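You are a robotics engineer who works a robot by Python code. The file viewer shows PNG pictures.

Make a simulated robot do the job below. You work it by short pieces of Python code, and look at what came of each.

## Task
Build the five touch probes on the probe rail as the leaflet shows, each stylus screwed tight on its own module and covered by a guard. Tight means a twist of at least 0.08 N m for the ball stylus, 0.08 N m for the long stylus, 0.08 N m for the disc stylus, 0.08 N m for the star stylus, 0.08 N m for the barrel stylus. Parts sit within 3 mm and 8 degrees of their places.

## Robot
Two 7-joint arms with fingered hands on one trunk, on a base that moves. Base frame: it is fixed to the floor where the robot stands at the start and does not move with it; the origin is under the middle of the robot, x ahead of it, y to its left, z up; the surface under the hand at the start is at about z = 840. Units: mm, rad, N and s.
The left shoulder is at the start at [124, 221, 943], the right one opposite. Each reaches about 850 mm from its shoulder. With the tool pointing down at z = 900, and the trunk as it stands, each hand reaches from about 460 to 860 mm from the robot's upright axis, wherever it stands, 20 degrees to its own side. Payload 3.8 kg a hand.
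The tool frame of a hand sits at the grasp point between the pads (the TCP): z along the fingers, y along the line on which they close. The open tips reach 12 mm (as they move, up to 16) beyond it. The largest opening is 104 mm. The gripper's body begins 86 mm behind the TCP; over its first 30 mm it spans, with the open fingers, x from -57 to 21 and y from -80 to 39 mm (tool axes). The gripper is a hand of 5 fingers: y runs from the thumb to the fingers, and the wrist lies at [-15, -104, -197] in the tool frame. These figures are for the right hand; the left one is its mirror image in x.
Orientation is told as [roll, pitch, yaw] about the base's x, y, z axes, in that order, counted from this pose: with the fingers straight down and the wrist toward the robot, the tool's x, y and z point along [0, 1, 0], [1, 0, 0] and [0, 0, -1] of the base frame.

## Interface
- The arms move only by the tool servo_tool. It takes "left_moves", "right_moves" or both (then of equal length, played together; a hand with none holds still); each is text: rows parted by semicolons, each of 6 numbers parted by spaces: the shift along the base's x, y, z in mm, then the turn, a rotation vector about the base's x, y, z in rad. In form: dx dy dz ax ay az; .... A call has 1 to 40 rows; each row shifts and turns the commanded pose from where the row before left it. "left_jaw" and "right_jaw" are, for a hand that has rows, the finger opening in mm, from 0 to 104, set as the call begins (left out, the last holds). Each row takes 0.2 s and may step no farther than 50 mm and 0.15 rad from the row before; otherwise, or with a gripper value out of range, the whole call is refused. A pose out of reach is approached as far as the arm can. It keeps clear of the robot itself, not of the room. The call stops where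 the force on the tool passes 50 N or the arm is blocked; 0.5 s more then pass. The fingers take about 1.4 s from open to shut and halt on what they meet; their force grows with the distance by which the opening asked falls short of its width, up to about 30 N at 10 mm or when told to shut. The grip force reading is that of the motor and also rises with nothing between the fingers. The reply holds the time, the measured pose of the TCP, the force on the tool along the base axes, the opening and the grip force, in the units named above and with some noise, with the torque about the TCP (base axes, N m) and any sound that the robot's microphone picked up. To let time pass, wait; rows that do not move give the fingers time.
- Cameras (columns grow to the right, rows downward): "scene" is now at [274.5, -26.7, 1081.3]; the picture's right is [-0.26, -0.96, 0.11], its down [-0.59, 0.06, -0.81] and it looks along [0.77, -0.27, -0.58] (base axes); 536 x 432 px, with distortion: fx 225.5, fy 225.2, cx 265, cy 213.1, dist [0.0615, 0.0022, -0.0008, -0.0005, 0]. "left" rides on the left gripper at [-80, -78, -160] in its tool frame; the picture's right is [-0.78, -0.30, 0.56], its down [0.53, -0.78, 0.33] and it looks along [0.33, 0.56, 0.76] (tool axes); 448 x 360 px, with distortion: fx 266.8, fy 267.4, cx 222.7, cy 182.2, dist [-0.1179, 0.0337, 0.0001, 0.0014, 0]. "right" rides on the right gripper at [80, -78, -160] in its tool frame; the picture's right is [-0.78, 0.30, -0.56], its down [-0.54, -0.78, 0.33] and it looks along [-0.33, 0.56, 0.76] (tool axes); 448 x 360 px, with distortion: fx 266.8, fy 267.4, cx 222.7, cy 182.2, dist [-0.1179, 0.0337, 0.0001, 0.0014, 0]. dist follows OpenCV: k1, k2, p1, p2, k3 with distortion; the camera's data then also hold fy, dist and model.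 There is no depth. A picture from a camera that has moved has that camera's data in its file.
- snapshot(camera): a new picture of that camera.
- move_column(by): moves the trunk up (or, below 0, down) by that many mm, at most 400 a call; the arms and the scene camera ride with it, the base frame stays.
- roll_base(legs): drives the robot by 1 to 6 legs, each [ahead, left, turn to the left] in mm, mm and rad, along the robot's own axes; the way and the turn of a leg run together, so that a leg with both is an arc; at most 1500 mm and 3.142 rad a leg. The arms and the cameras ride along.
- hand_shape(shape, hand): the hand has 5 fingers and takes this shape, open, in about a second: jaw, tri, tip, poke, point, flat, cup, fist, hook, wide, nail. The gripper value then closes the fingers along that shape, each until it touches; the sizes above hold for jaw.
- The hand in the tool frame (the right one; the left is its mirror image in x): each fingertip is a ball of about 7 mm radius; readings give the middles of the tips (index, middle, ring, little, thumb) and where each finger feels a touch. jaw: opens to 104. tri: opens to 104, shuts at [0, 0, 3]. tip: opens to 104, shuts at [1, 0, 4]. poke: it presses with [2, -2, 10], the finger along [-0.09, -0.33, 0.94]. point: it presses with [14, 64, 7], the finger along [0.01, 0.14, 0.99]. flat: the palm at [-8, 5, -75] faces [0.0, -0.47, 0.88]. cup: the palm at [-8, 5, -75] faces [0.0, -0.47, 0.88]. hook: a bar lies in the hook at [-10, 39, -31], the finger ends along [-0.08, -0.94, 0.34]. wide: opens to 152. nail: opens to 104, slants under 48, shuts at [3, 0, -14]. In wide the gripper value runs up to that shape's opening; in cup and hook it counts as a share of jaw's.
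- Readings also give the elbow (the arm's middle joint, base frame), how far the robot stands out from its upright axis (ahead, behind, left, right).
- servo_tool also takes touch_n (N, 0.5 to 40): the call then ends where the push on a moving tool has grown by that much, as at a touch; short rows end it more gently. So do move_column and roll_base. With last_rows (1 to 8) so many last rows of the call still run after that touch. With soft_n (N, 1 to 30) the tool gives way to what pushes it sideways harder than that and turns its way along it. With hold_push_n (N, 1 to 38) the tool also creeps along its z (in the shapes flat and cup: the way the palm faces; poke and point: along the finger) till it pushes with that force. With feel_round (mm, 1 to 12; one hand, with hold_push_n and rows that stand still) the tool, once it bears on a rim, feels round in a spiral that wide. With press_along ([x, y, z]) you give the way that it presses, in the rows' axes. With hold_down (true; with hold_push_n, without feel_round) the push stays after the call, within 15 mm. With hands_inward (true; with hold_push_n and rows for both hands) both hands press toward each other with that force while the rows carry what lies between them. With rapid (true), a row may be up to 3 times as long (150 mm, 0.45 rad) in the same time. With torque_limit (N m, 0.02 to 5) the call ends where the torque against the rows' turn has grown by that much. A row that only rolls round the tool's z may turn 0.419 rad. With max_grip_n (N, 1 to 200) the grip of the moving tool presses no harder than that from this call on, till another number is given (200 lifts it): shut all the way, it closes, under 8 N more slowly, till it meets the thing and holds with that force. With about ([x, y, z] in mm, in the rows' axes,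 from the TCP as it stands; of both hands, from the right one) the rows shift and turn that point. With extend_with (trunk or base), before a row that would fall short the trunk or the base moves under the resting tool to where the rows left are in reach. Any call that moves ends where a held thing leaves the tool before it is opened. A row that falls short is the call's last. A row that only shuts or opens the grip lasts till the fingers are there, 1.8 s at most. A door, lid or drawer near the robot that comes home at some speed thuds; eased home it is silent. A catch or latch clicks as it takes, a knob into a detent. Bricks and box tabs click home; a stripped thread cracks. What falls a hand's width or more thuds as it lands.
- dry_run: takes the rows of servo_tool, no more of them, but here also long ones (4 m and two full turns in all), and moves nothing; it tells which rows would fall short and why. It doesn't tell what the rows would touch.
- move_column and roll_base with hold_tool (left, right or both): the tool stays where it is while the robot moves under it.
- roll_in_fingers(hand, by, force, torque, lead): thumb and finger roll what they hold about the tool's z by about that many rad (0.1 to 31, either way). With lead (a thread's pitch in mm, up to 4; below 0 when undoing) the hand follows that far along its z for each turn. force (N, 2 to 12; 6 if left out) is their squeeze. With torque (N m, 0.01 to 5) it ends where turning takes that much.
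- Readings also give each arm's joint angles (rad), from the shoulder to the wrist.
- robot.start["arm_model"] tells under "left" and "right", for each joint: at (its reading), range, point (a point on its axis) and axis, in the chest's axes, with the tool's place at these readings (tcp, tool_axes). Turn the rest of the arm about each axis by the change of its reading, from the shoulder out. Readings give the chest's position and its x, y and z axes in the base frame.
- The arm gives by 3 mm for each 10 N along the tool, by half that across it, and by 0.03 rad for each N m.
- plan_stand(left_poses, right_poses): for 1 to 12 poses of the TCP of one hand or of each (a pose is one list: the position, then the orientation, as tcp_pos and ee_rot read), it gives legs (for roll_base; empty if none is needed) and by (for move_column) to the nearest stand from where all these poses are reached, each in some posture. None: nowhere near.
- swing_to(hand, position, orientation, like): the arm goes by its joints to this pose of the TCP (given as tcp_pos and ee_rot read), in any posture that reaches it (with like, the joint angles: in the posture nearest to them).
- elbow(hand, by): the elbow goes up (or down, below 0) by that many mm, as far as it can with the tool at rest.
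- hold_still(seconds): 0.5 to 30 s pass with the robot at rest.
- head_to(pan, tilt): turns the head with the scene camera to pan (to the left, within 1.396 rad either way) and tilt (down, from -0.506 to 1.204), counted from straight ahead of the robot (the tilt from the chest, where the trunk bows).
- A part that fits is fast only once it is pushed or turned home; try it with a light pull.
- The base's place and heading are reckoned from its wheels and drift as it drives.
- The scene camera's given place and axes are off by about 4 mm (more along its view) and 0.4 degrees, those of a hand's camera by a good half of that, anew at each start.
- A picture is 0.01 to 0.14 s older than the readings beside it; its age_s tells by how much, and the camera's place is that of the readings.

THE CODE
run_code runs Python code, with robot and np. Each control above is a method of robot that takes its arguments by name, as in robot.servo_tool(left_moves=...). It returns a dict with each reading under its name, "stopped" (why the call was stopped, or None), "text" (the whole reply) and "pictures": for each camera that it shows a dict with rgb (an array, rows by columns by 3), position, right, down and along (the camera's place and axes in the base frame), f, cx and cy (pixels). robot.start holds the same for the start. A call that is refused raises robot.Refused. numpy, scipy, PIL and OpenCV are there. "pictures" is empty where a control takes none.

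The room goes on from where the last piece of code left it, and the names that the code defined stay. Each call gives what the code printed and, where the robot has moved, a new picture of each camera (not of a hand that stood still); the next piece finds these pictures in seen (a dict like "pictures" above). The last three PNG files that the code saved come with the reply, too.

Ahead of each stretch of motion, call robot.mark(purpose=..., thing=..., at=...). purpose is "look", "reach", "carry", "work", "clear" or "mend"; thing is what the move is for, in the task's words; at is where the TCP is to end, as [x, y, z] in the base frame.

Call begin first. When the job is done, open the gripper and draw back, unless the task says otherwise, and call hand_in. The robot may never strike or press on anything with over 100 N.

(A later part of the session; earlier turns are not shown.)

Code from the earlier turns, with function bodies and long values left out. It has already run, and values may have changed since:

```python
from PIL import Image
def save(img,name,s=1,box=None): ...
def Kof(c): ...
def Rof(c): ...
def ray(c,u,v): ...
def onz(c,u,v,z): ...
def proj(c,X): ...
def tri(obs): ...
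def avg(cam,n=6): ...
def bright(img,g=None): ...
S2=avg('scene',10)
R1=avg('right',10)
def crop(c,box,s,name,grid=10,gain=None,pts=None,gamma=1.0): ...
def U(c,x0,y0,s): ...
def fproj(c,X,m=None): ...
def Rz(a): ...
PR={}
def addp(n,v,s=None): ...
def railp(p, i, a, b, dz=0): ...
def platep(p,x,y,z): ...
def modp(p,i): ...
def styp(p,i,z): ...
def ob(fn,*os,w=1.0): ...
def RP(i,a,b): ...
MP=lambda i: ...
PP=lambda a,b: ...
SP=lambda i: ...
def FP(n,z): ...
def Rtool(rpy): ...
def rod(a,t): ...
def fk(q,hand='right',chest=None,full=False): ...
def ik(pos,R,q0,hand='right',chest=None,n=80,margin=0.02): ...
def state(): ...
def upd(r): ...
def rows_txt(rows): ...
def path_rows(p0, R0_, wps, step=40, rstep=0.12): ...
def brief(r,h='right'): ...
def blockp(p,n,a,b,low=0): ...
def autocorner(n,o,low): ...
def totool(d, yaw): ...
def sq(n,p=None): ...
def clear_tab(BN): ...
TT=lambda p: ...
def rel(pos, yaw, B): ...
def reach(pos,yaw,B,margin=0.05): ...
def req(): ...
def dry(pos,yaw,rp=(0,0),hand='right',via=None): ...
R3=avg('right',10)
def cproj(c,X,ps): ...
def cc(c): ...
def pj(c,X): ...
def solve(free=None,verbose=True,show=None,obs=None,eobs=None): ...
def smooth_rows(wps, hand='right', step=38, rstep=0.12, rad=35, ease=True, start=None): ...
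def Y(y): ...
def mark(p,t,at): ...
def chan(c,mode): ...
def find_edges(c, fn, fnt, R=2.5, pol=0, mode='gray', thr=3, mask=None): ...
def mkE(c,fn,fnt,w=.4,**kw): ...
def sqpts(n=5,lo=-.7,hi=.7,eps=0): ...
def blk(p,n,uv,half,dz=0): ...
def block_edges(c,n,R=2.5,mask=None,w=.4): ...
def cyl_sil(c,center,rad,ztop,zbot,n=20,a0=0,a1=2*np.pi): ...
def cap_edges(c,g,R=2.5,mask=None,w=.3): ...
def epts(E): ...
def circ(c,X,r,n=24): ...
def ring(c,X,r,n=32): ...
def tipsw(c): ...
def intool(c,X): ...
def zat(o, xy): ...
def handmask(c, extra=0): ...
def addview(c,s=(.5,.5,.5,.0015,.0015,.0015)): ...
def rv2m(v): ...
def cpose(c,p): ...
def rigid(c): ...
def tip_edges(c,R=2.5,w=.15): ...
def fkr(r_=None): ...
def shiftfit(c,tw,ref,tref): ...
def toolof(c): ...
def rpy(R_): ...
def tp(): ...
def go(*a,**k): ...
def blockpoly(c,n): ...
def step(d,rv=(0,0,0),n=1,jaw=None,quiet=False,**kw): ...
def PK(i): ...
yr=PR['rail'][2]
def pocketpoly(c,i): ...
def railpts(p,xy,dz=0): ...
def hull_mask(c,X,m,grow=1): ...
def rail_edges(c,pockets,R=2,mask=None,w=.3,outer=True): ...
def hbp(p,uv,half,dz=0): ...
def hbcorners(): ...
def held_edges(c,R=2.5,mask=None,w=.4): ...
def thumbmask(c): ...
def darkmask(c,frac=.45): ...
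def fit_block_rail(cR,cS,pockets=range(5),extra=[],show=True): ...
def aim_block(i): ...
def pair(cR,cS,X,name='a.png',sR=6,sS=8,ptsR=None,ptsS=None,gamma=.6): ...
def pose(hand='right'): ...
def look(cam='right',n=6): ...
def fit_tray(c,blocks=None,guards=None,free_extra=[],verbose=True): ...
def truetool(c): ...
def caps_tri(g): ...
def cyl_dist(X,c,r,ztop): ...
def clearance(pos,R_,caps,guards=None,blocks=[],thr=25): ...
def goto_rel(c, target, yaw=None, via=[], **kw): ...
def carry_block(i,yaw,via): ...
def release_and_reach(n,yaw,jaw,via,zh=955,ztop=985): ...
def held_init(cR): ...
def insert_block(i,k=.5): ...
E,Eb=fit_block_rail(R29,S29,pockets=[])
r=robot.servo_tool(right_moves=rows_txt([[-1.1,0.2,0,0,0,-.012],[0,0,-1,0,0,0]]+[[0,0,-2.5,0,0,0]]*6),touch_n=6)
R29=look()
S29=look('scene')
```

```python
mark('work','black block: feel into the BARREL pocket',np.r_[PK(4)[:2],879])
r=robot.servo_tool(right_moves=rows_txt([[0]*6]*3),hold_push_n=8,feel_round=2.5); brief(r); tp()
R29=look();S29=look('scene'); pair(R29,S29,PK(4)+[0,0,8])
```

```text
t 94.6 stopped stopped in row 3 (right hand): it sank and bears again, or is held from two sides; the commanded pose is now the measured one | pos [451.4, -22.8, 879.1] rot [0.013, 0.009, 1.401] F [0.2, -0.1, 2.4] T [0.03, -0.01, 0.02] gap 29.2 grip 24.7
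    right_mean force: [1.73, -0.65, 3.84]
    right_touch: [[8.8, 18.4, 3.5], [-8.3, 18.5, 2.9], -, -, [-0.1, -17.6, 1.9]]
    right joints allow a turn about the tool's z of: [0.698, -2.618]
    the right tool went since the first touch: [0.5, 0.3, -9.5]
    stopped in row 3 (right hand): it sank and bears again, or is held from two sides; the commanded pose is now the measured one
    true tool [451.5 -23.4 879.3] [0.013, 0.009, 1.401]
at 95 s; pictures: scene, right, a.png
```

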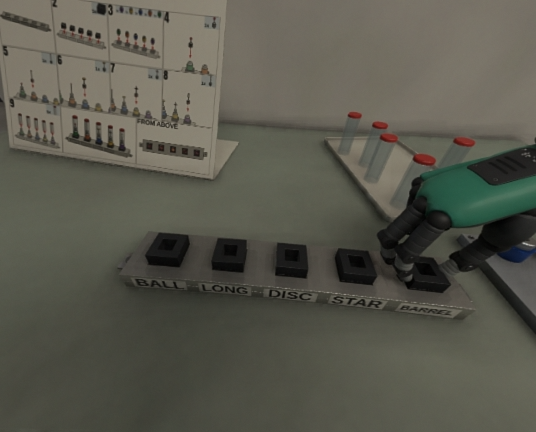

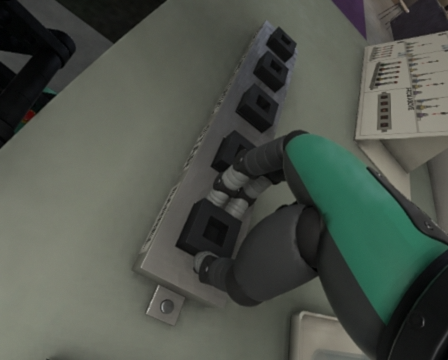

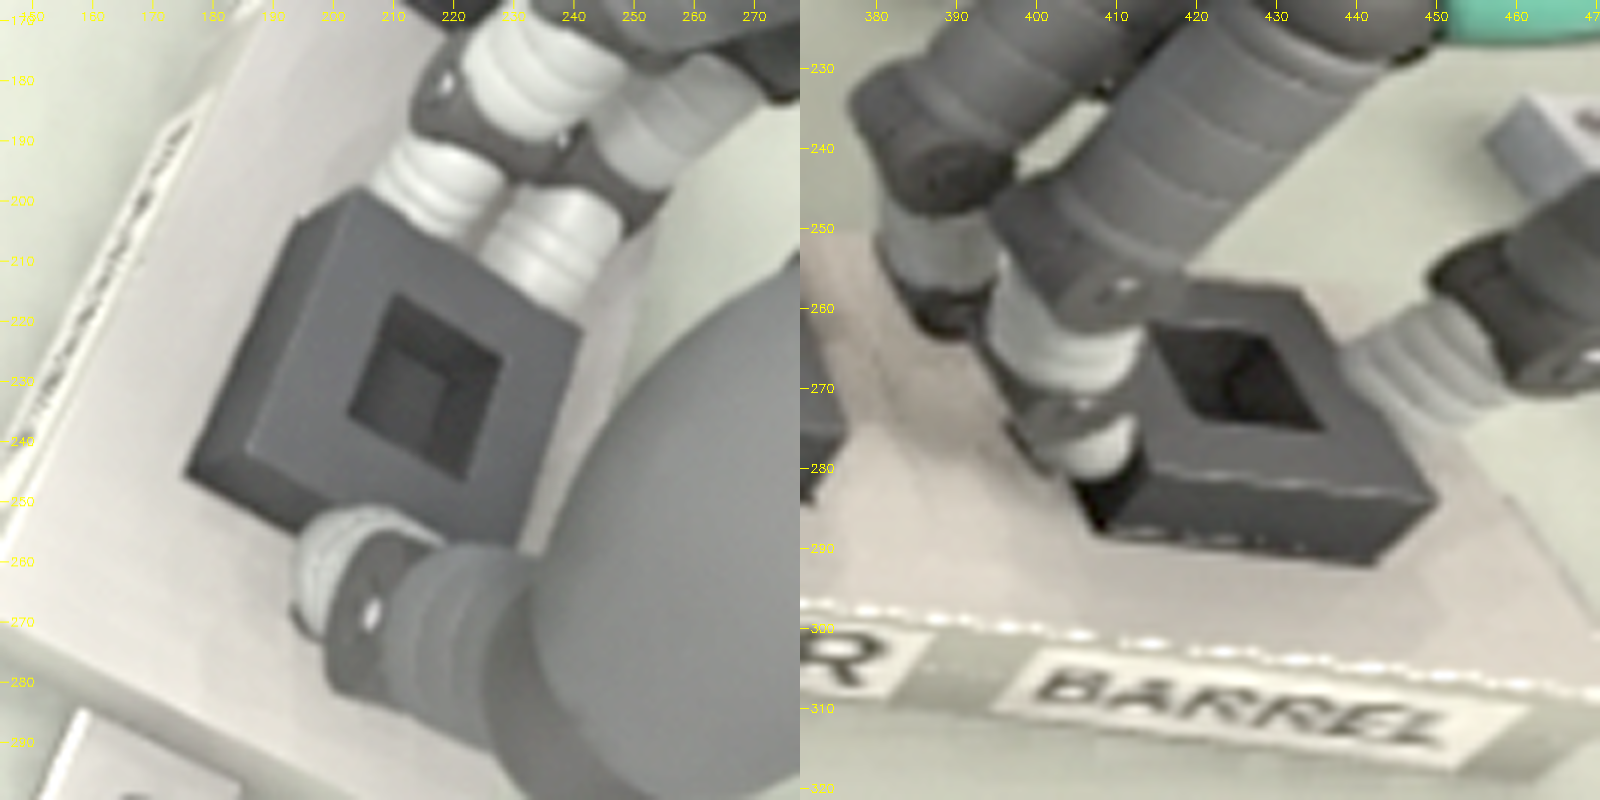

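```python
def MOD(i): return modp(PR,i)
p_,R_=pose()
mark('clear','black block',np.r_[p_[:2],930])
step([0,0,0],jaw=44,quiet=True)
ym=-0.05
mark('reach','green module',np.r_[MOD(2)[:2],872])
r=go([(np.r_[p_[:2],940],R_),([490,-110,985],None),(np.r_[MOD(2)[:2],970],Y(ym)),(np.r_[MOD(2)[:2],925],Y(ym))],rad=40)
if r:
    r=robot.head_to(pan=-0.55,tilt=0.3); upd(r)
    R30=look();S30=look('scene')
    pair(R30,S30,MOD(2),sR=3.5,sS=5,ptsR=[ring(R30,MOD(i),11.5) for i in range(5)],ptsS=[ring(S30,MOD(i),11.5) for i in range(5)])
```

```text
t 96.1 stopped None | pos [450.6, -24.3, 877.6] rot [0.013, 0.009, 1.401] F [-0.2, 0.9, -0.6] T [0.02, -0.02, -0.02] gap 45.2 grip 0.1
    right_mean force: [0.13, -0.08, 1.18]
    right joints allow a turn about the tool's z of: [0.698, -2.618]
t 99.7 stopped None | pos [467.1, -271.5, 926.9] rot [0.002, 0.0, -0.047] F [-0.1, -0.1, -0.3] T [0.02, -0.01, 0.01] gap 44.9 grip 0.0
    right joints allow a turn about the tool's z of: [1.047, -1.571]
    elbow [86.5, -309.0, 944.4] q [2.161, 1.955, -1.134, 2.096, 1.689, -1.492, 0.215]
    true tool [ 467. -271.  927.] [0.001, 0.0, -0.048]
at 101 s; pictures: scene, right, a.png
```

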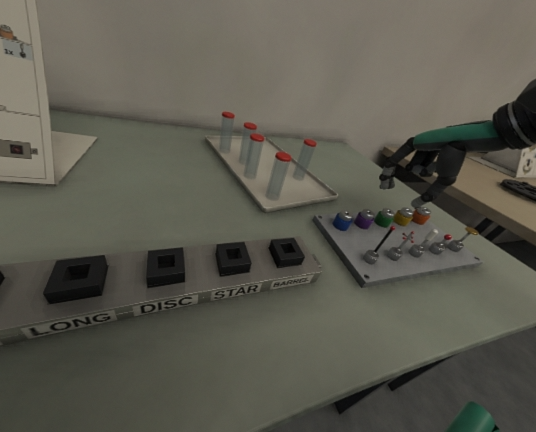

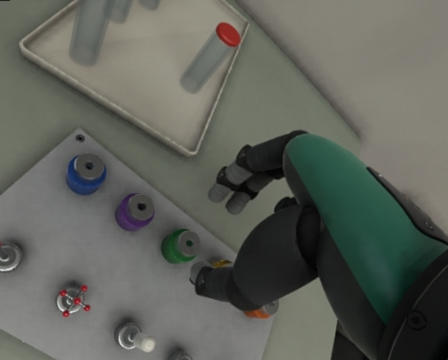

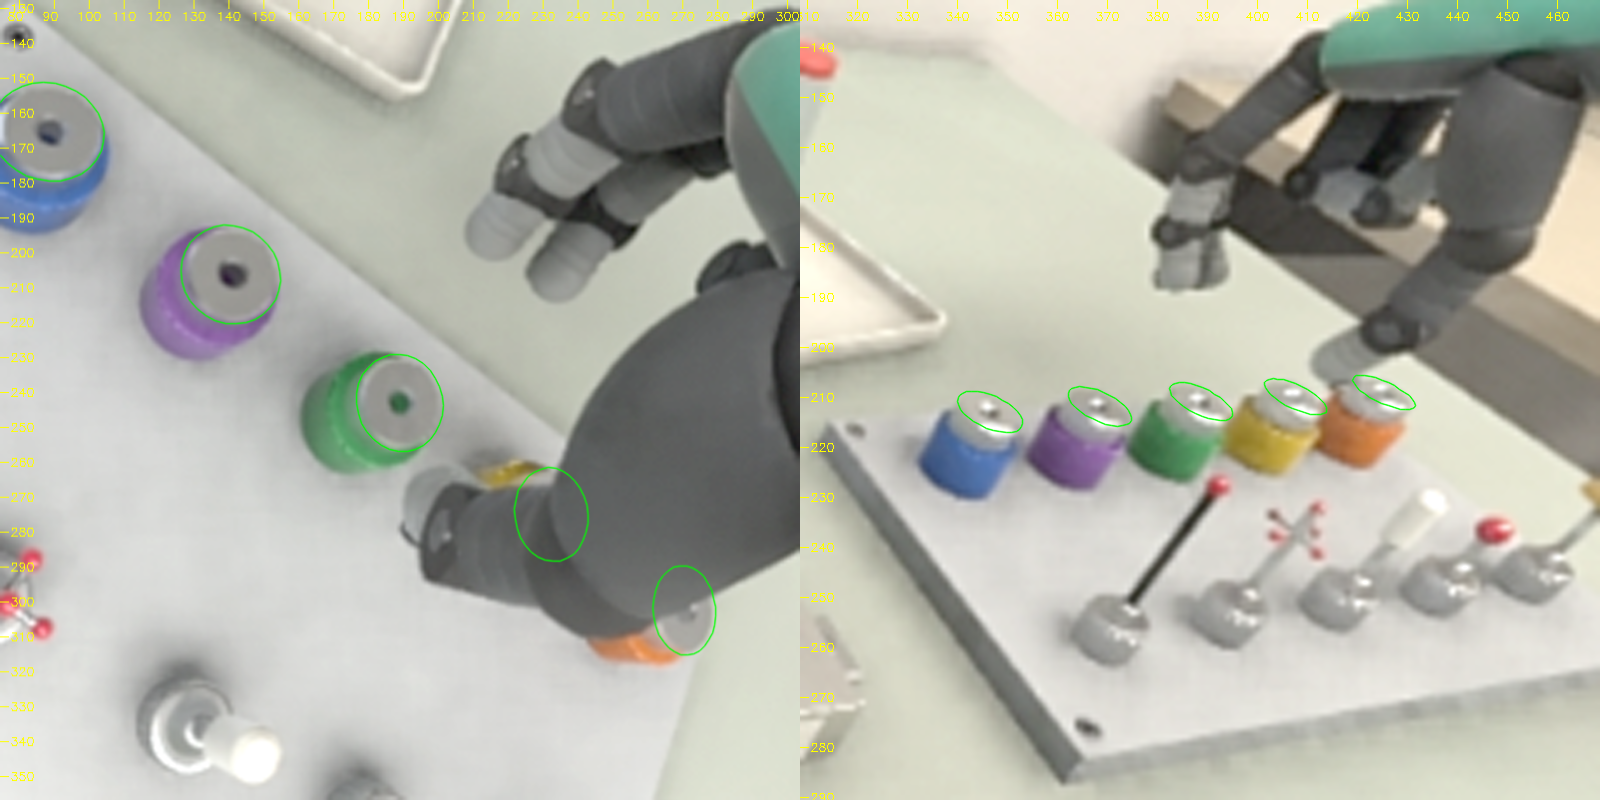

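```python
addp('md',[14,21,11.3,29.6,2.6],[2,3,2,3,1])  # body r, body h, collar r, total h, hole r
def cyl_edges(c,T,Rm,r,dtop,dbot,parts='tbs',R=2,mode='sat',thr=4,mask=None,w=.3,n=9,span=.9,pol=0):
    # T(p): top point of the part; Rm(p): its axes; circles lie dtop(p), dbot(p) under T
    L=(cc(c)['position']-T(PR))@Rm(PR); a=np.arctan2(L[1],L[0]); D=np.hypot(L[0],L[1]); ta=np.arccos(min(.99,r(PR)/max(D,1e-6)))
    E=[]
    def pts(th,dz): return lambda p:np.c_[r(p)*np.cos(th),r(p)*np.sin(th),-dz(p)+0*th]@Rm(p).T+T(p)
    kw=dict(R=R,mode=mode,thr=thr,mask=mask,w=w)
    if 'b' in parts: th=a+np.linspace(-ta,ta,n)*span; E+=mkE(c,pts(th,dbot),pts(th+.02,dbot),**kw)
    if 'n' in parts: th=a+np.linspace(-ta,ta,n)*span; E+=mkE(c,pts(th,dtop),pts(th+.02,dtop),**kw)
    if 't' in parts: th=a+np.pi+np.linspace(-1,1,n)*(np.pi-ta)*span; E+=mkE(c,pts(th,dtop),pts(th+.02,dtop),**kw)
    if 's' in parts:
        t=np.tile(np.linspace(.15,.85,4),2); th=a+np.repeat([ta,-ta],4)
        E+=mkE(c,pts(th,lambda p:dtop(p)+t*(dbot(p)-dtop(p))),pts(th,lambda p:dtop(p)+(t+.05)*(dbot(p)-dtop(p))),**kw)
    return E
I3=np.eye(3)
def module_edges(c,T,Rm=lambda p:I3,R=2,mask=None,w=.3,hole=True,top=True):
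    md=lambda k:(lambda p:p['md'][k]); z0=lambda p:0*p['md'][0]; hb=lambda p:p['md'][3]-p['md'][1]
    E=cyl_edges(c,T,Rm,md(0),hb,md(3),'bs',R=R,mask=mask,w=w,thr=5)
    E+=cyl_edges(c,T,Rm,md(2),z0,hb,'b',R=R,mask=mask,w=w*.7,thr=5)
    if top: E+=cyl_edges(c,T,Rm,md(2),z0,hb,'t',R=R,mask=mask,w=w*.6,mode='gray',thr=5,span=.6)
    if hole: E+=cyl_edges(c,T,Rm,md(4),z0,z0,'nt',R=min(R,1.5),mask=mask,w=w,mode='gray',thr=5,n=4,span=.75)
    return E
for i in range(5): addp('mo%d'%i,[0,0],[.4,.4])
def modT(i): return lambda p:modp(p,i)+np.r_[p['mo%d'%i],0]
addview(R30,(1.2,1.2,1.2,.002,.002,.002)); addview(S30,(.7,.7,.7,.002,.002,.002))
for R_ in(3,2,1.5):
    E=[]
    for c,ids in((R30,(0,1,2)),(S30,(0,1,2,3,4)),(S2,range(5)),(R1,(1,2,3,4)),(R3,(0,1,2))):
        m=handmask(c) if c in (R30,) or c is S30 else None
        for i in ids: E+=module_edges(c,modT(i),R=R_ if c is R30 else min(R_,1.5),mask=m,hole=c['name']=='right',top=c['name']=='right',w=.3 if c is R30 else .15)
    solve(free=['md',R30['vp'],S30['vp']],obs=[],eobs=E,verbose=R_==1.5)
pair(R30,S30,MOD(1),sR=5,sS=8,ptsR=epts([e for e in E if e[1] is R30]),ptsS=epts([e for e in E if e[1] is S30]))
```

```text
Traceback (most recent call last):
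  File "code63", line 30, in <module>
    m=handmask(c) if c in (R30,) or c is S30 else None
                     ^^^^^^^^^^^
ValueError: The truth value of an array with more than one element is ambiguous. Use a.any() or a.all()
at 101 s; pictures: none, as the robot has not moved
```

```python
for R_ in(3,2,1.5):
    E=[]
    for c,ids in((R30,(0,1,2)),(S30,(0,1,2,3,4)),(S2,range(5)),(R1,(1,2,3,4)),(R3,(0,1,2))):
        m=handmask(c) if (c is R30 or c is S30) else None
        for i in ids: E+=module_edges(c,modT(i),R=R_ if c is R30 else min(R_,1.5),mask=m,hole=c['name']=='right',top=c['name']=='right',w=.3 if c is R30 else .15)
    solve(free=['md',R30['vp'],S30['vp']],obs=[],eobs=E,verbose=R_==1.5)
print(PR['plate'])
pair(R30,S30,MOD(1),sR=5,sS=8,ptsR=epts([e for e in E if e[1] is R30]),ptsS=epts([e for e in E if e[1] is S30]))
```

```text
md [13.8956, 19.2231, 10.3836, 28.2582, 2.8368] +- [0.127, 0.766, 0.212, 0.517, 0.152]
v38 [-0.1545, 0.3279, 0.726, -0.0002, -0.0, 0.0009] +- [0.466, 0.45, 0.605, 0.002, 0.002, 0.002]
v39 [0.0346, -0.0161, 0.0271, -0.0001, -0.0001, 0.0003] +- [0.604, 0.659, 0.626, 0.001, 0.002, 0.001]
rms/max 
edges r0.42 r0.38 r0.71 r1.35 r0.17 r0.39 r0.56 r0.51 r0.74 r1.36 r0.18 r0.05 r0.56 r0.38 r0.69 r1.47 r0.26 r0.47 r0.78 r0.29 r1.09 r1.08 r0.14 r0.31 r0.55 r0.42 r0.93 r0.67 r0.13 r0.24
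[ 466.63 -271.05   -0.18  855.56   49.9   885.26  -79.85]
at 101 s; pictures: a.png
```

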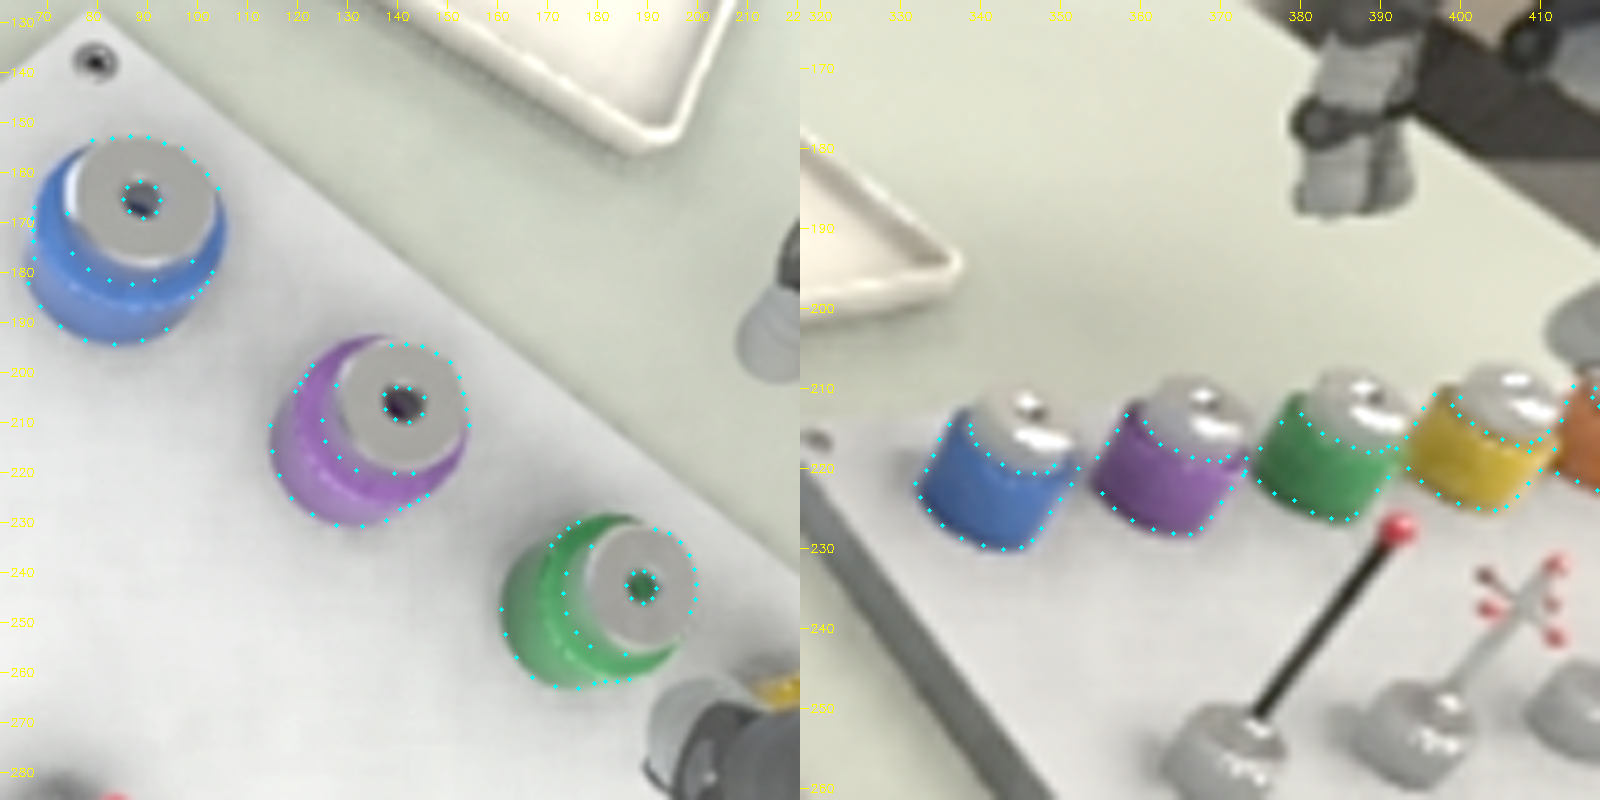

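```python
def module_edges(c,T,Rm=lambda p:I3,R=2,mask=None,w=.3,body='bs'):
    md=lambda k:(lambda p:p['md'][k]); z0=lambda p:0*p['md'][0]; hb=lambda p:p['md'][3]-p['md'][1]
    E=cyl_edges(c,T,Rm,md(0),hb,md(3),body,R=R,mask=mask,w=w,thr=5)
    if c['name']=='right':
        E+=cyl_edges(c,T,Rm,md(2),z0,hb,'n',R=R,mask=mask,w=w*.6,thr=5)
        E+=cyl_edges(c,T,Rm,md(2),z0,hb,'t',R=R,mask=mask,w=w*.6,mode='gray',thr=5,span=.6)
        E+=cyl_edges(c,T,Rm,md(4),z0,z0,'nt',R=min(R,1.5),mask=mask,w=w,mode='gray',thr=5,n=4,span=.75)
    else:
        E+=cyl_edges(c,T,Rm,md(2),z0,hb,'b',R=R,mask=mask,w=w*.7,thr=5)
    return E
PLATE_M=[0,1,2,3,4]
def infront(c,X,lim=.55):
    d=np.array(X)-c['position']; return d@c['along']>lim*np.linalg.norm(d)
def fit_plate(c,free_extra=[],verbose=True,more=None,Rs=(3,2,1.5)):
    addview(c,(1.2,1.2,1.2,.002,.002,.002)); m=handmask(c)
    for R_ in Rs:
        E=[]
        for i in PLATE_M:
            if infront(c,MOD(i)): E+=module_edges(c,modT(i),R=R_,mask=m)
        if more: E+=more(c,R_,m)
        solve(free=[c['vp']]+free_extra,obs=[],eobs=E,verbose=verbose and R_==Rs[-1])
    return E
E=fit_plate(R30,['md']); print(truetool(R30)[0],MOD(2))
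r=goto_rel(R30,np.r_[MOD(2)[:2],871.5],ym,step=20)
R31=look(); E=fit_plate(R31,['md']); pt,Rt=truetool(R31); print(pt,rpy(Rt),MOD(2))
S31=look('scene')
pair(R31,S31,MOD(2),sR=5,sS=8,ptsR=epts(E))
```

```text
v38 [-0.1951, 0.3613, 1.0314, -0.0002, 0.0, 0.0008] +- [0.46, 0.445, 0.578, 0.002, 0.002, 0.002]
md [13.9276, 21.0007, 10.7333, 28.3231, 2.8877] +- [0.157, 3.0, 0.194, 0.919, 0.168]
rms/max 
edges r0.60 r0.55 r0.50 r0.64 r0.22 r0.26 r0.29 r0.32 r0.34 r0.64 r0.31 r0.69 r0.22 r0.66 r0.57 r0.59 r0.14 r0.37 r0.61
[ 466.81 -270.62  928.41] [ 466.63 -271.05  885.26]
t 102.5 stopped None | pos [466.3, -271.1, 868.6] rot [0.003, 0.0, -0.052] F [-0.4, -0.2, -0.3] T [0.0, -0.02, 0.01] gap 44.9 grip 0.0
    right joints allow a turn about the tool's z of: [1.222, -1.745]
    elbow [58.8, -298.7, 935.4] q [2.138, 2.065, -1.292, 2.192, 1.632, -1.319, 0.202]
    true tool [ 466.5 -271.6  867.9] [0.002, 0.001, -0.054]
v40 [0.805, 0.4017, 0.6323, 0.0002, -0.0004, -0.0008] +- [0.362, 0.322, 0.35, 0.002, 0.002, 0.001]
md [13.9696, 21.0042, 10.6203, 28.368, 3.1362] +- [0.138, 3.0, 0.174, 0.541, 0.138]
rms/max 
edges r0.21 r0.53 r0.31 r0.44 r0.21 r0.73 r0.33 r0.56 r0.74 r0.45 r0.35 r1.14 r0.18 r0.38 r0.89 r0.50 r0.66 r0.75 r0.20 r0.25 r0.46 r0.44 r0.97
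[ 467.34 -271.21  868.55] [ 0.    0.   -0.05] [ 466.63 -271.05  885.26]
at 102 s; pictures: scene, right, a.png
```

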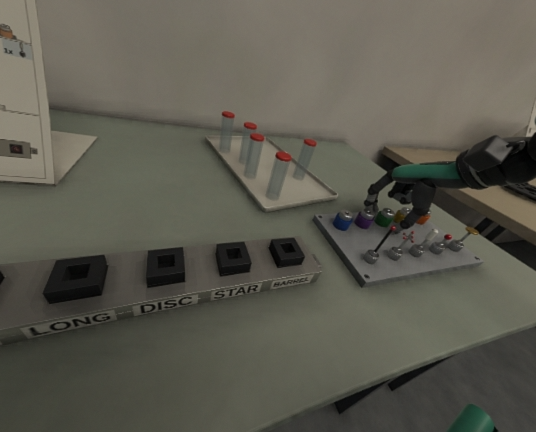

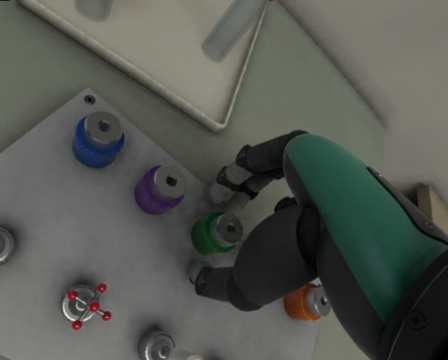

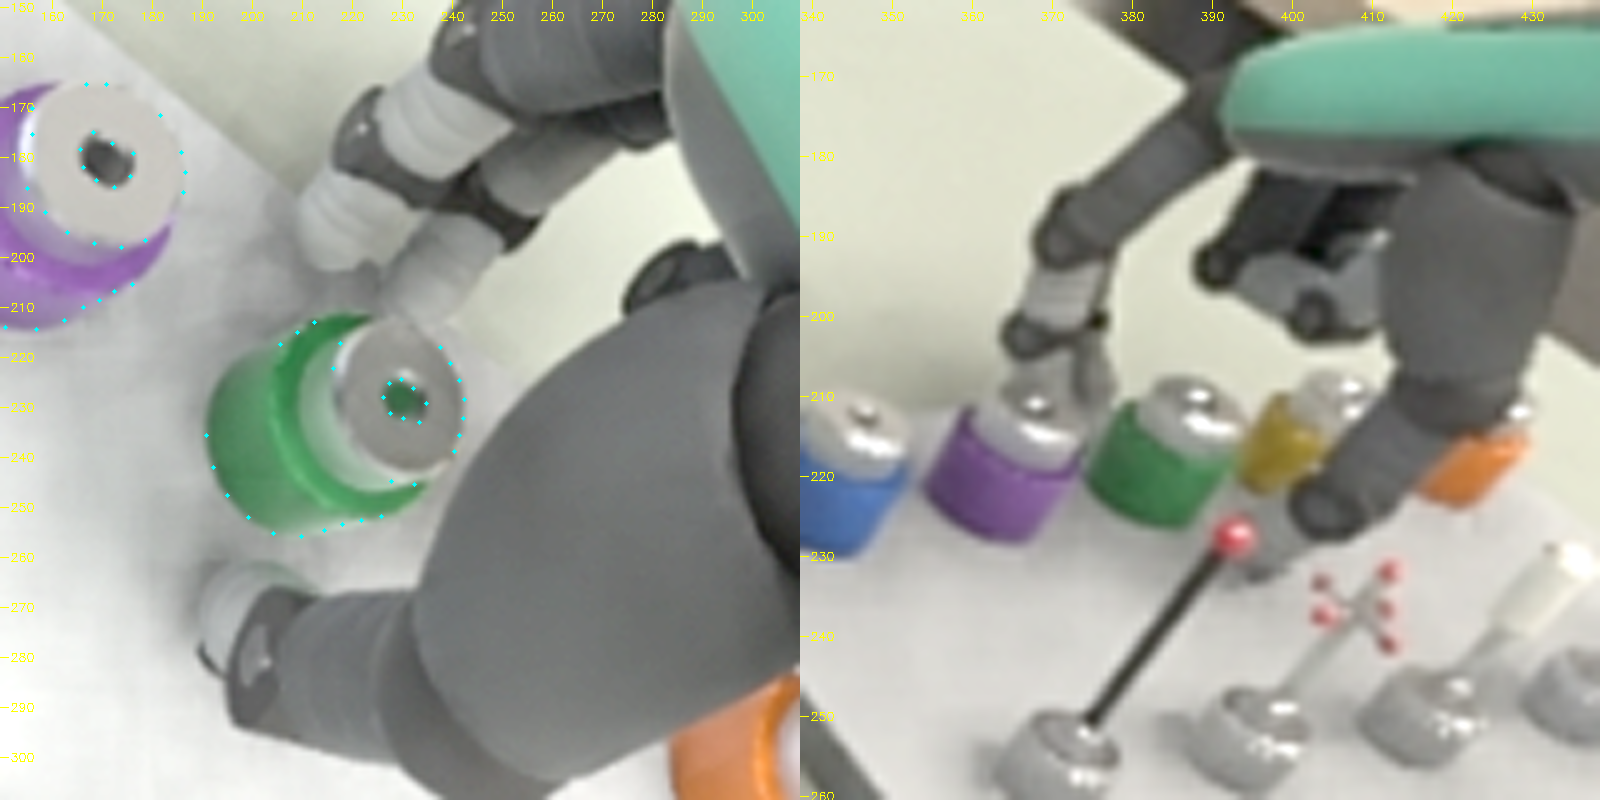

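```python
r=step([-0.7,0.2,3.0])
r=step([0,0,0],jaw=10,max_grip_n=20,quiet=True)
R32=look(); 
if r['right_grasp_force']>12:
    mark('carry','green module to the BALL block',np.r_[PK(0)[:2],897])
    r=robot.servo_tool(right_moves=rows_txt([[0,0,4,0,0,0]]*5),touch_n=8); brief(r); tp()
    R33=look();S33=look('scene')
    pair(R33,S33,MOD(2)+[0,0,-12],sR=6,sS=12)
```

```text
t 103.0 stopped None | pos [466.7, -271.0, 870.0] rot [0.003, 0.001, -0.052] F [0.0, -0.2, 0.2] T [-0.02, -0.05, -0.02] gap 44.9 grip 0.0
    right joints allow a turn about the tool's z of: [1.222, -1.745]
    true tool [ 467.  -271.1  870.6] [0.002, 0.0, -0.054]
t 104.3 stopped None | pos [466.6, -271.0, 869.8] rot [0.003, 0.001, -0.052] F [0.9, 0.1, 0.0] T [0.03, 0.02, 0.01] gap 21.6 grip 20.3
    right_mean force: [0.09, -0.02, 0.32]
    right_touch: [[7.1, 12.9, 3.7], [-7.2, 13.2, 3.3], -, -, [1.6, -13.3, 2.0]]
    right joints allow a turn about the tool's z of: [1.222, -1.745]
t 105.8 stopped None | pos [467.2, -272.0, 892.5] rot [0.003, 0.001, -0.052] F [-0.1, 0.9, -0.5] T [-0.02, -0.01, -0.01] gap 20.6 grip 19.7
    right_touch: [[7.1, 12.3, 3.6], [-7.7, 12.6, 4.1], -, -, [0.8, -14.5, 1.1]]
    right joints allow a turn about the tool's z of: [1.222, -1.745]
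    true tool [ 466.5 -271.7  892.4] [0.002, 0.002, -0.054]
at 106 s; pictures: scene, right, a.png
```

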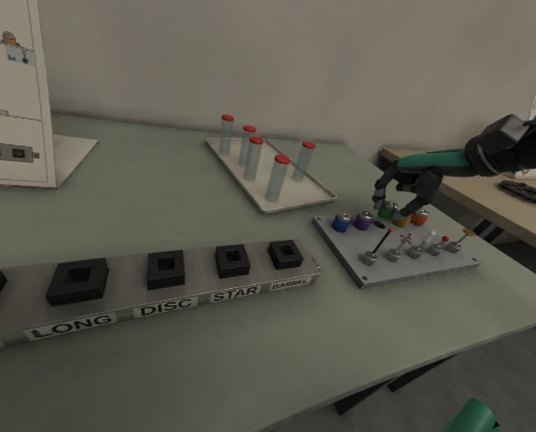

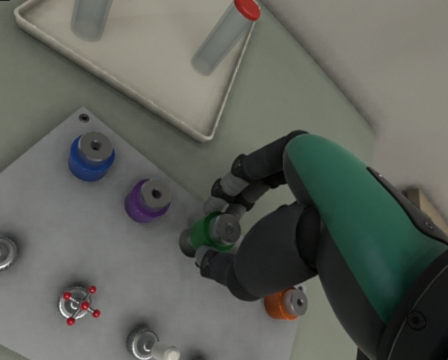

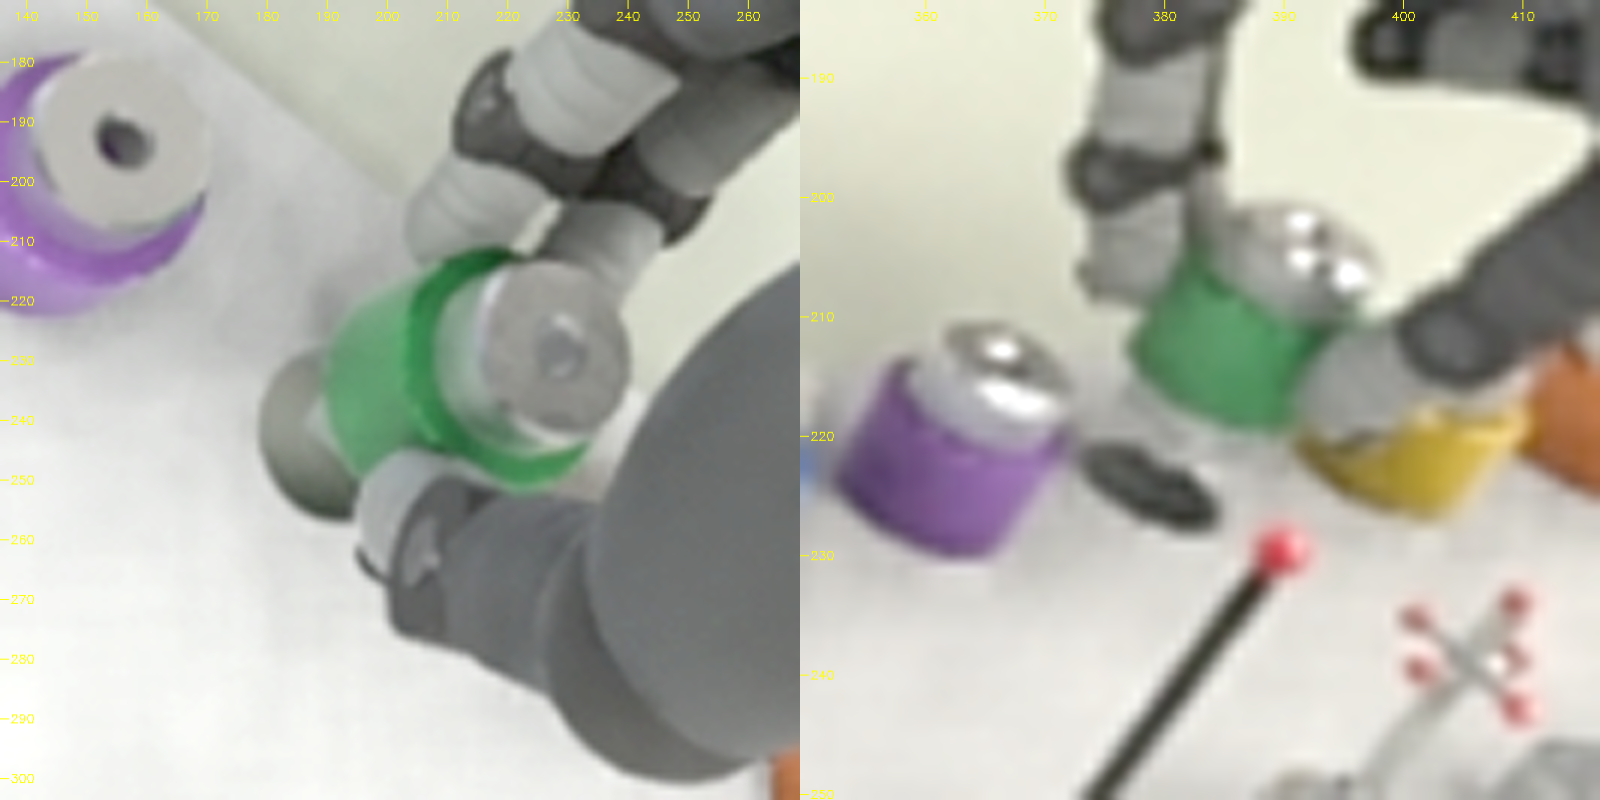

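```python
PLATE_M.remove(2)
MOFF=np.array([0,0,-15.]); 
hmT=lambda p:p['hm'][:3]; hmR=lambda p:rv2m(np.r_[p['hm'][3:5],0])
def hm_init(cR,off=None):
    p_,R_=cR['tool']; addp('hm',np.r_[p_+R_@(MOFF if off is None else off),0,0],[3,3,2,.04,.04])
def tipmask(c):
    m=thumbmask(c)
    if c['name']=='scene': m=handmask(c)
    return m
R33=look('right',16)
E=fit_plate(R33); hm_init(R33); addview(S33,(.7,.7,.7,.002,.002,.002))
for R_ in(3,2,1.5):
    Eb=module_edges(R33,hmT,hmR,R=R_,mask=tipmask(R33))+module_edges(S33,hmT,hmR,R=R_,mask=tipmask(S33))
    solve(free=['hm'],obs=[],eobs=Eb,verbose=R_==1.5)
pt,Rt=truetool(R33); print((PR['hm'][:3]-pt)@Rt)
def shank(yaw,s=8,L=10,p=None):
    p=p or PR; A=np.array([(1,1),(1,-1),(-1,-1),(-1,1),(1,1.)])*s
    return (np.c_[A,np.zeros(5)-p['md'][3]-L]@Rz(yaw).T)@hmR(p).T+hmT(p)
im1=crop(R33,(170,205,245,270),11,None,pts=epts([e for e in Eb if e[1] is R33])+[pj(R33,shank(yr))])
im2=crop(R33,(170,205,245,270),11,None,gamma=1.5)
Image.fromarray(np.hstack([im1,im2])).save('a.png')
```

```text
v41 [1.1448, 0.3781, 0.3729, 0.0003, -0.0005, 0.0002] +- [0.424, 0.374, 0.504, 0.002, 0.002, 0.001]
rms/max 
edges r0.14 r0.54 r0.60 r0.41 r0.27 r0.55 r0.16 r0.52 r0.43 r0.20 r0.50 r0.21 r0.16 r0.14 r0.10
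hm [468.0622, -271.4991, 906.4414, 0.0138, -0.0119] +- [0.614, 0.681, 0.992, 0.021, 0.023]
rms/max 
edges r0.18 r0.30 r0.44 r0.41 r0.86 r0.84 s0.27 s1.57
[ -0.17   0.3  -13.61]
at 106 s; pictures: a.png
```

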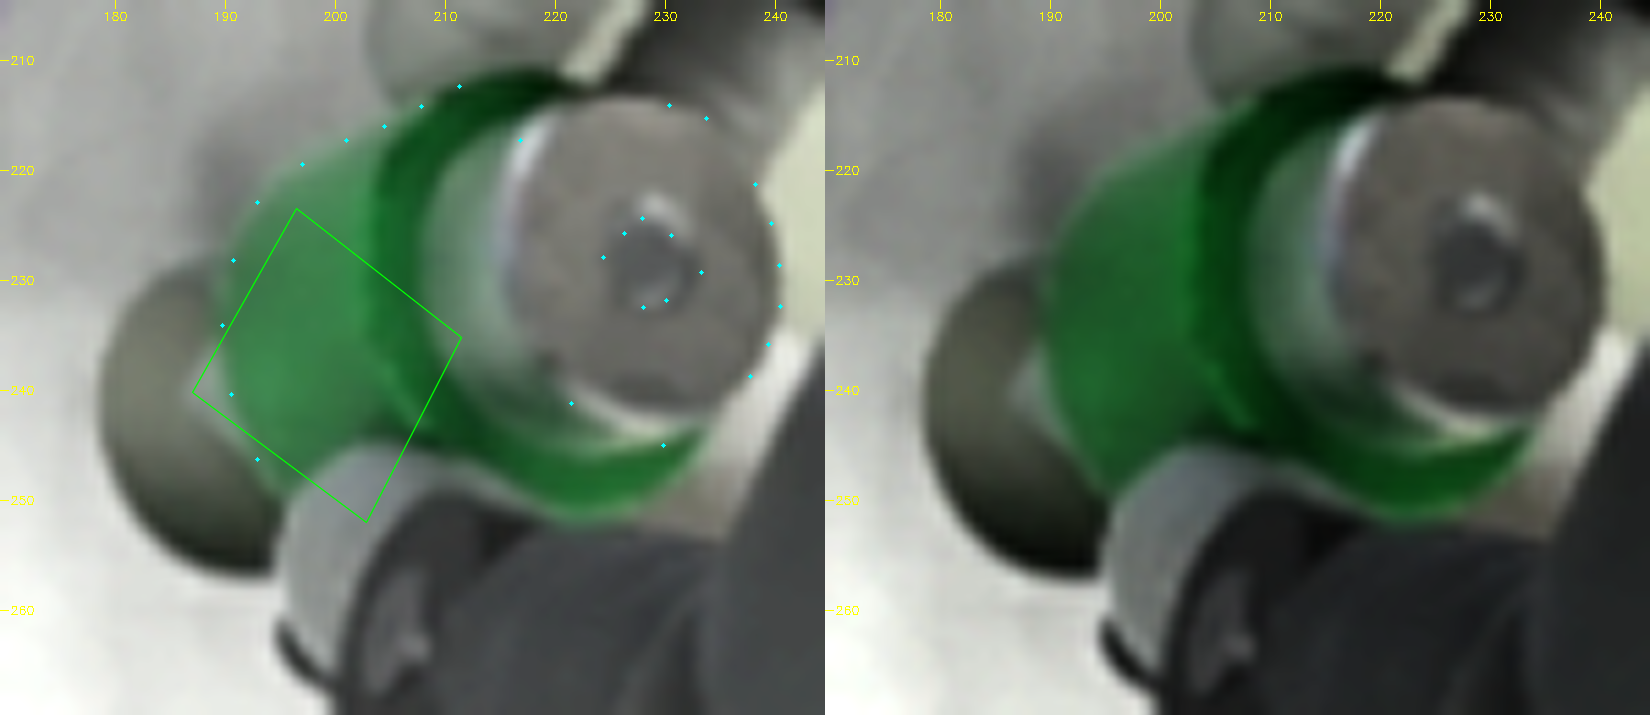

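```python
MOFF=(PR['hm'][:3]-pt)@Rt
for i in range(5): addp('sb%d'%i,[0,0,0],[.5,.5,.02])
addp('zs_b',[880.5],[1])
def sblk(p,i,uv,half,dz=0):
    s=p['sb%d'%i]; return np.c_[uv*half,np.zeros(len(uv))+dz]@Rz(p['rail'][2]+s[2]).T+np.r_[railp(p,i,0,0)[:2]+s[:2],p['zs_b'][0]]
def SB(i): return sblk(PR,i,np.zeros((1,2)),1)[0]
def carry_to(i,yaw,z,zc=975,via=[]):
    p_,R_=pose(); t=SB(i)[:2]-(Y(yaw)@MOFF)[:2]
    return go([(np.r_[p_[:2],zc],R_)]+[(v,None) for v in via]+[(np.r_[t,zc-5],Y(yaw)),(np.r_[t,z],Y(yaw))],rad=40,rstep=0.14)
r=carry_to(0,rpy(Rt)[2]+np.pi/2,918)
if r:
    r=robot.head_to(pan=-0.15,tilt=0.3); upd(r)
    R34=look('right',10);S34=look('scene',12)
    pair(R34,S34,SB(0)+[0,0,20],sR=6,sS=10)
```

```text
t 110.0 stopped None | pos [502.7, 268.9, 919.1] rot [0.0, -0.004, 1.52] F [0.7, -0.2, -0.4] T [0.0, 0.01, -0.03] gap 19.6 grip 20.1
    right_touch: [[9.1, 12.8, 3.9], [-7.6, 13.3, 4.2], -, -, [0.1, -14.1, 1.9]]
    right joints allow a turn about the tool's z of: [1.222, -1.92]
    elbow [440.6, -134.3, 992.9] q [2.136, 0.469, -1.223, 1.829, 1.874, -1.285, -0.086]
    true tool [503.2 268.4 919. ] [-0.001, -0.004, 1.519]
at 111 s; pictures: scene, right, a.png
```

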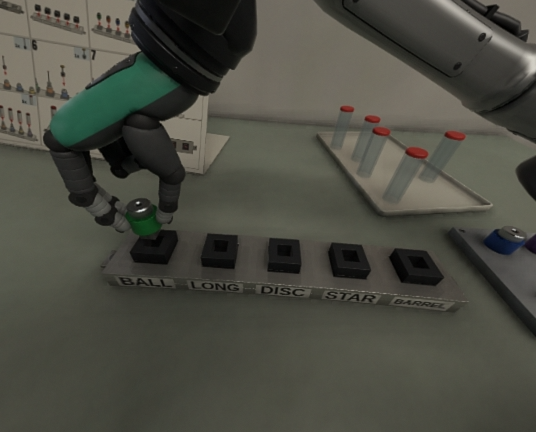

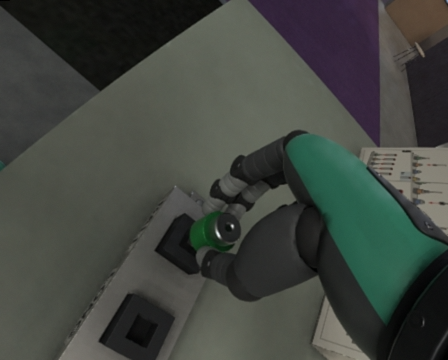

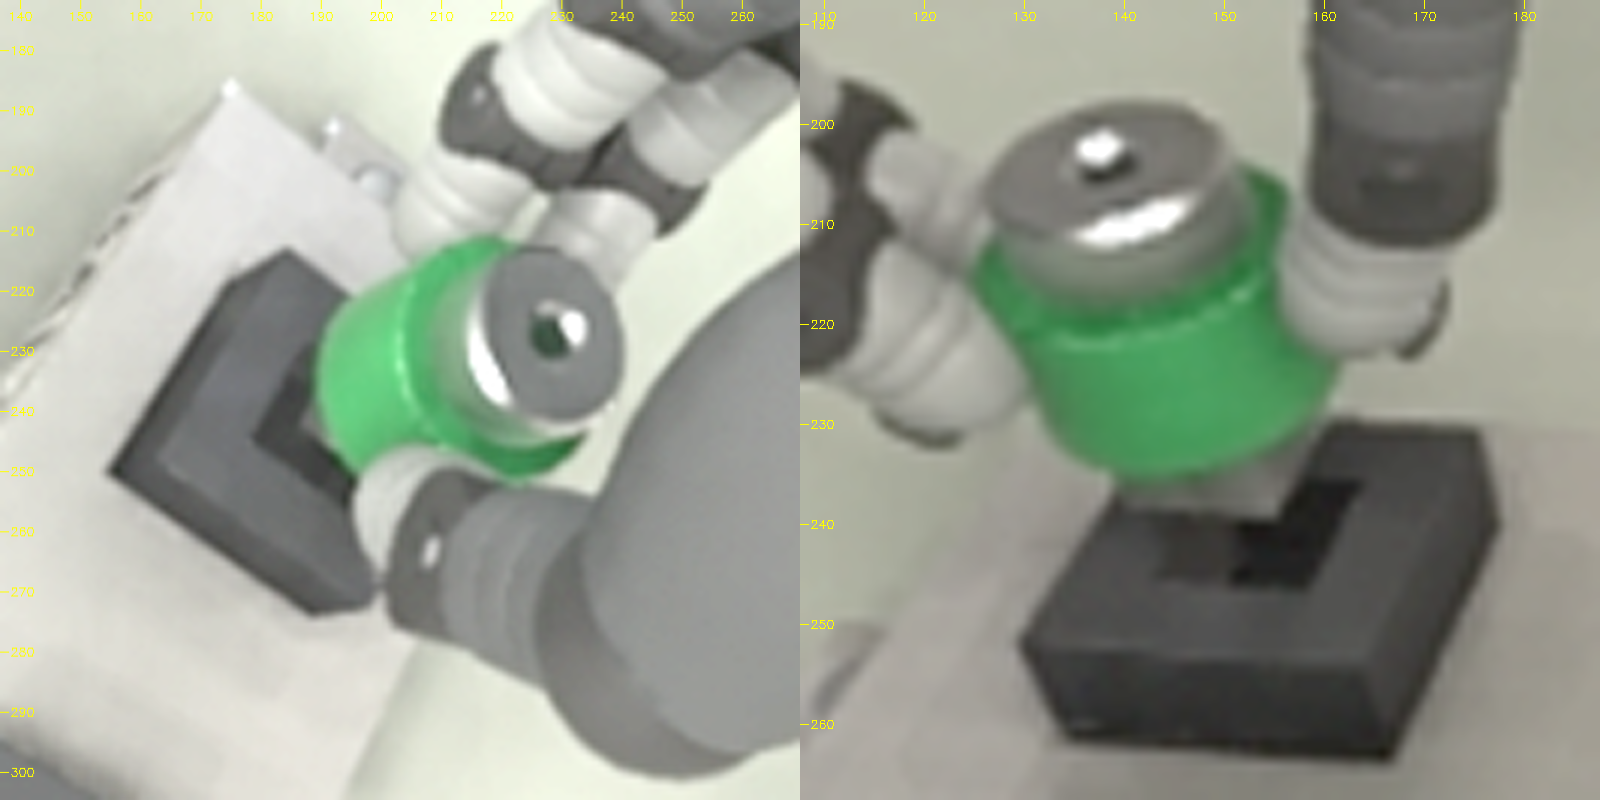

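```python
r=robot.elbow(hand='right',by=70); brief(r); print(r['right_elbow'],r['right_joint angles'])
R34=look('right',10);S34=look('scene',12)
addp('sh',[8,11],[.7,2])
def hm_init(cR,off=None,yaw=None):
    p_,R_=cR['tool']; addp('hm',np.r_[p_+R_@(MOFF if off is None else off),0,0],[3,3,2,.03,.03]); addp('hy',[yr if yaw is None else yaw],[.15])
def sblock_edges(c,i,R=2,mask=None,w=.3,hole=True):
    E=[]; A=sqpts(5,-.65,.65);B_=sqpts(5,-.65,.65,.02)
    if hole: E+=mkE(c,lambda p:sblk(p,i,A,p['bh'][0]/2),lambda p:sblk(p,i,B_,p['bh'][0]/2),R=R,thr=2,mask=mask,w=w)
    A2=sqpts(7,-.85,.85);B2=sqpts(7,-.85,.85,.02); nrm=np.repeat([[1,0],[0,1],[-1,0],[0,-1]],7,0)@Rz(yr)[:2,:2].T
    E+=mkE(c,lambda p:sblk(p,i,A2,p['bs'][0]/2),lambda p:sblk(p,i,B2,p['bs'][0]/2),R=R,thr=2.5,mask=mask,w=w)
    vis=((cc(c)['position'][:2]-sblk(PR,i,A2,PR['bs'][0]/2)[:,:2])*nrm).sum(1)>0
    f=lambda A:(lambda p:railpts(p,A[vis]*p['rail'][5]/2+[0,(2-i)*p['rail'][4]]))
    if vis.any(): E+=mkE(c,f(A2),f(B2),R=R,thr=6,mask=mask,w=w*.6)
    return E
def cylpts(T,r,d0,d1,Rm=I3):
    th=np.linspace(0,2*np.pi,24); return np.vstack([np.c_[r*np.cos(th),r*np.sin(th),th*0-d]@Rm.T+T for d in(d0,d1)])
def mod_hull(c,T,m,Rm=I3,grow=1,shank_=False):
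    md=PR['md']; m=hull_mask(c,cylpts(T,14,md[3]-20,md[3],Rm),m,grow); m=hull_mask(c,cylpts(T,10.7,0,9,Rm),m,grow)
    if shank_: m=hull_mask(c,np.vstack([shank(PR['hy'][0],PR['sh'][0],L) for L in(0,PR['sh'][1])]),m,grow)
    return m
def shank_edges(c,R=1.5,mask=None,w=.4):
    A=sqpts(7,-.85,.85);B_=sqpts(7,-.85,.85,.02); nrm=np.repeat([[1,0],[0,1],[-1,0],[0,-1]],7,0)@Rz(PR['hy'][0])[:2,:2].T
    vis=((cc(c)['position'][:2]-PR['hm'][:2])*nrm).sum(1)>8
    f=lambda A,t=1:(lambda p:(np.c_[A*p['sh'][0],np.zeros(len(A))-p['md'][3]-t*p['sh'][1]]@Rz(p['hy'][0]).T)@hmR(p).T+hmT(p))
    m=hull_mask(c,cylpts(hmT(PR),14,8,PR['md'][3],hmR(PR)),mask,1)
    return mkE(c,f(A[vis]),f(B_[vis]),R=R,thr=2.5,mask=m,w=w)
ON_M=[]   # blocks that carry a module
def fit_module_rail(cR,cS,i,extra=[],show=True,yaw=None):
    addview(cR,(1.5,1.5,1.5,.002,.002,.002)); addview(cS,(.7,.7,.7,.002,.002,.002)); hm_init(cR,yaw=yaw)
    for R_ in (3,2,1.5):
        E=[];Eb=[]
        for c in (cR,cS):
            m=mod_hull(c,hmT(PR),handmask(c,1),hmR(PR),shank_=True)
            for k in ON_M: m=mod_hull(c,SB(k)+[0,0,PR['md'][3]],m)
            for k in range(5):
                if infront(c,SB(k)) and (c is cR or abs(k-i)<=2): E+=sblock_edges(c,k,R=min(R_,2.5),mask=m,w=.3 if k==i else .15)
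            tm=tipmask(c); Eb+=module_edges(c,hmT,hmR,R=R_,mask=tm)
            if R_<3: Eb+=shank_edges(c,R=R_,mask=tm)
        solve(free=[cR['vp'],cS['vp'],'hm','hy','sb%d'%i]+extra,obs=[],eobs=E+Eb,verbose=R_==1.5,show=[cR['vp'],'hm','hy','sb%d'%i]+extra)
    if show: pair(cR,cS,SB(i)+[0,0,20],sR=7,sS=10,ptsR=epts([e for e in E+Eb if e[1] is cR])+[pj(cR,shank(PR['hy'][0],*PR['sh']))],ptsS=epts([e for e in E+Eb if e[1] is cS])+[pj(cS,shank(PR['hy'][0],*PR['sh']))])
    bot=shank(PR['hy'][0],0,PR['sh'][1])[0]; d=SB(i)-bot; dy=(yr+PR['sb%d'%i][2]-PR['hy'][0]+np.pi/4)%(np.pi/2)-np.pi/4
    print('to go',d,'yaw',round(dy,3),'tilt',PR['hm'][3:]); return d,dy
d,dy=fit_module_rail(R34,S34,0,extra=['sh','zs_b','sb1','sb2'])
```

```text
t 112.5 stopped None | pos [502.6, 268.5, 919.5] rot [0.0, -0.004, 1.518] F [0.6, 0.3, -1.1] T [0.01, 0.02, 0.0] gap 19.5 grip 20.2
    right_touch: [[6.9, 13.2, 3.7], [-8.0, 12.7, 4.6], -, -, [1.6, -13.8, 3.3]]
[410.2, -146.8, 1067.8] [2.468, 0.518, -1.588, 1.827, 2.162, -1.04, -0.215]
v43 [1.2316, -0.3908, -0.6446, -0.0001, -0.0003, -0.0002] +- [0.552, 0.526, 0.909, 0.002, 0.002, 0.002]
hm [503.9896, 267.8252, 932.2472, -0.0074, -0.0133] +- [0.711, 0.657, 0.963, 0.016, 0.016]
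hy [-0.2281] +- [0.049]
sb0 [-0.0283, -0.3624, 0.0036] +- [0.319, 0.336, 0.014]
sh [7.9666, 11.7085] +- [0.538, 0.971]
zs_b [880.5119] +- [0.568]
sb1 [-0.1603, 0.0019, 0.0097] +- [0.332, 0.329, 0.016]
sb2 [0.0986, 0.2659, 0.0001] +- [0.419, 0.408, 0.018]
rms/max 
edges r0.19 r0.40 r0.19 r0.61 r0.52 r0.18 s0.15 s0.46 s0.16 s0.53 s0.48 s0.18 s0.43 s0.40 s0.49 r0.22 r0.34 r0.30 r0.31 r0.82 r0.66 r0.14 s0.45 s0.66 s0.12
to go [ -1.    -0.37 -11.66] yaw 0.052 tilt [-0.01 -0.01]
at 112 s; pictures: scene, a.png
```

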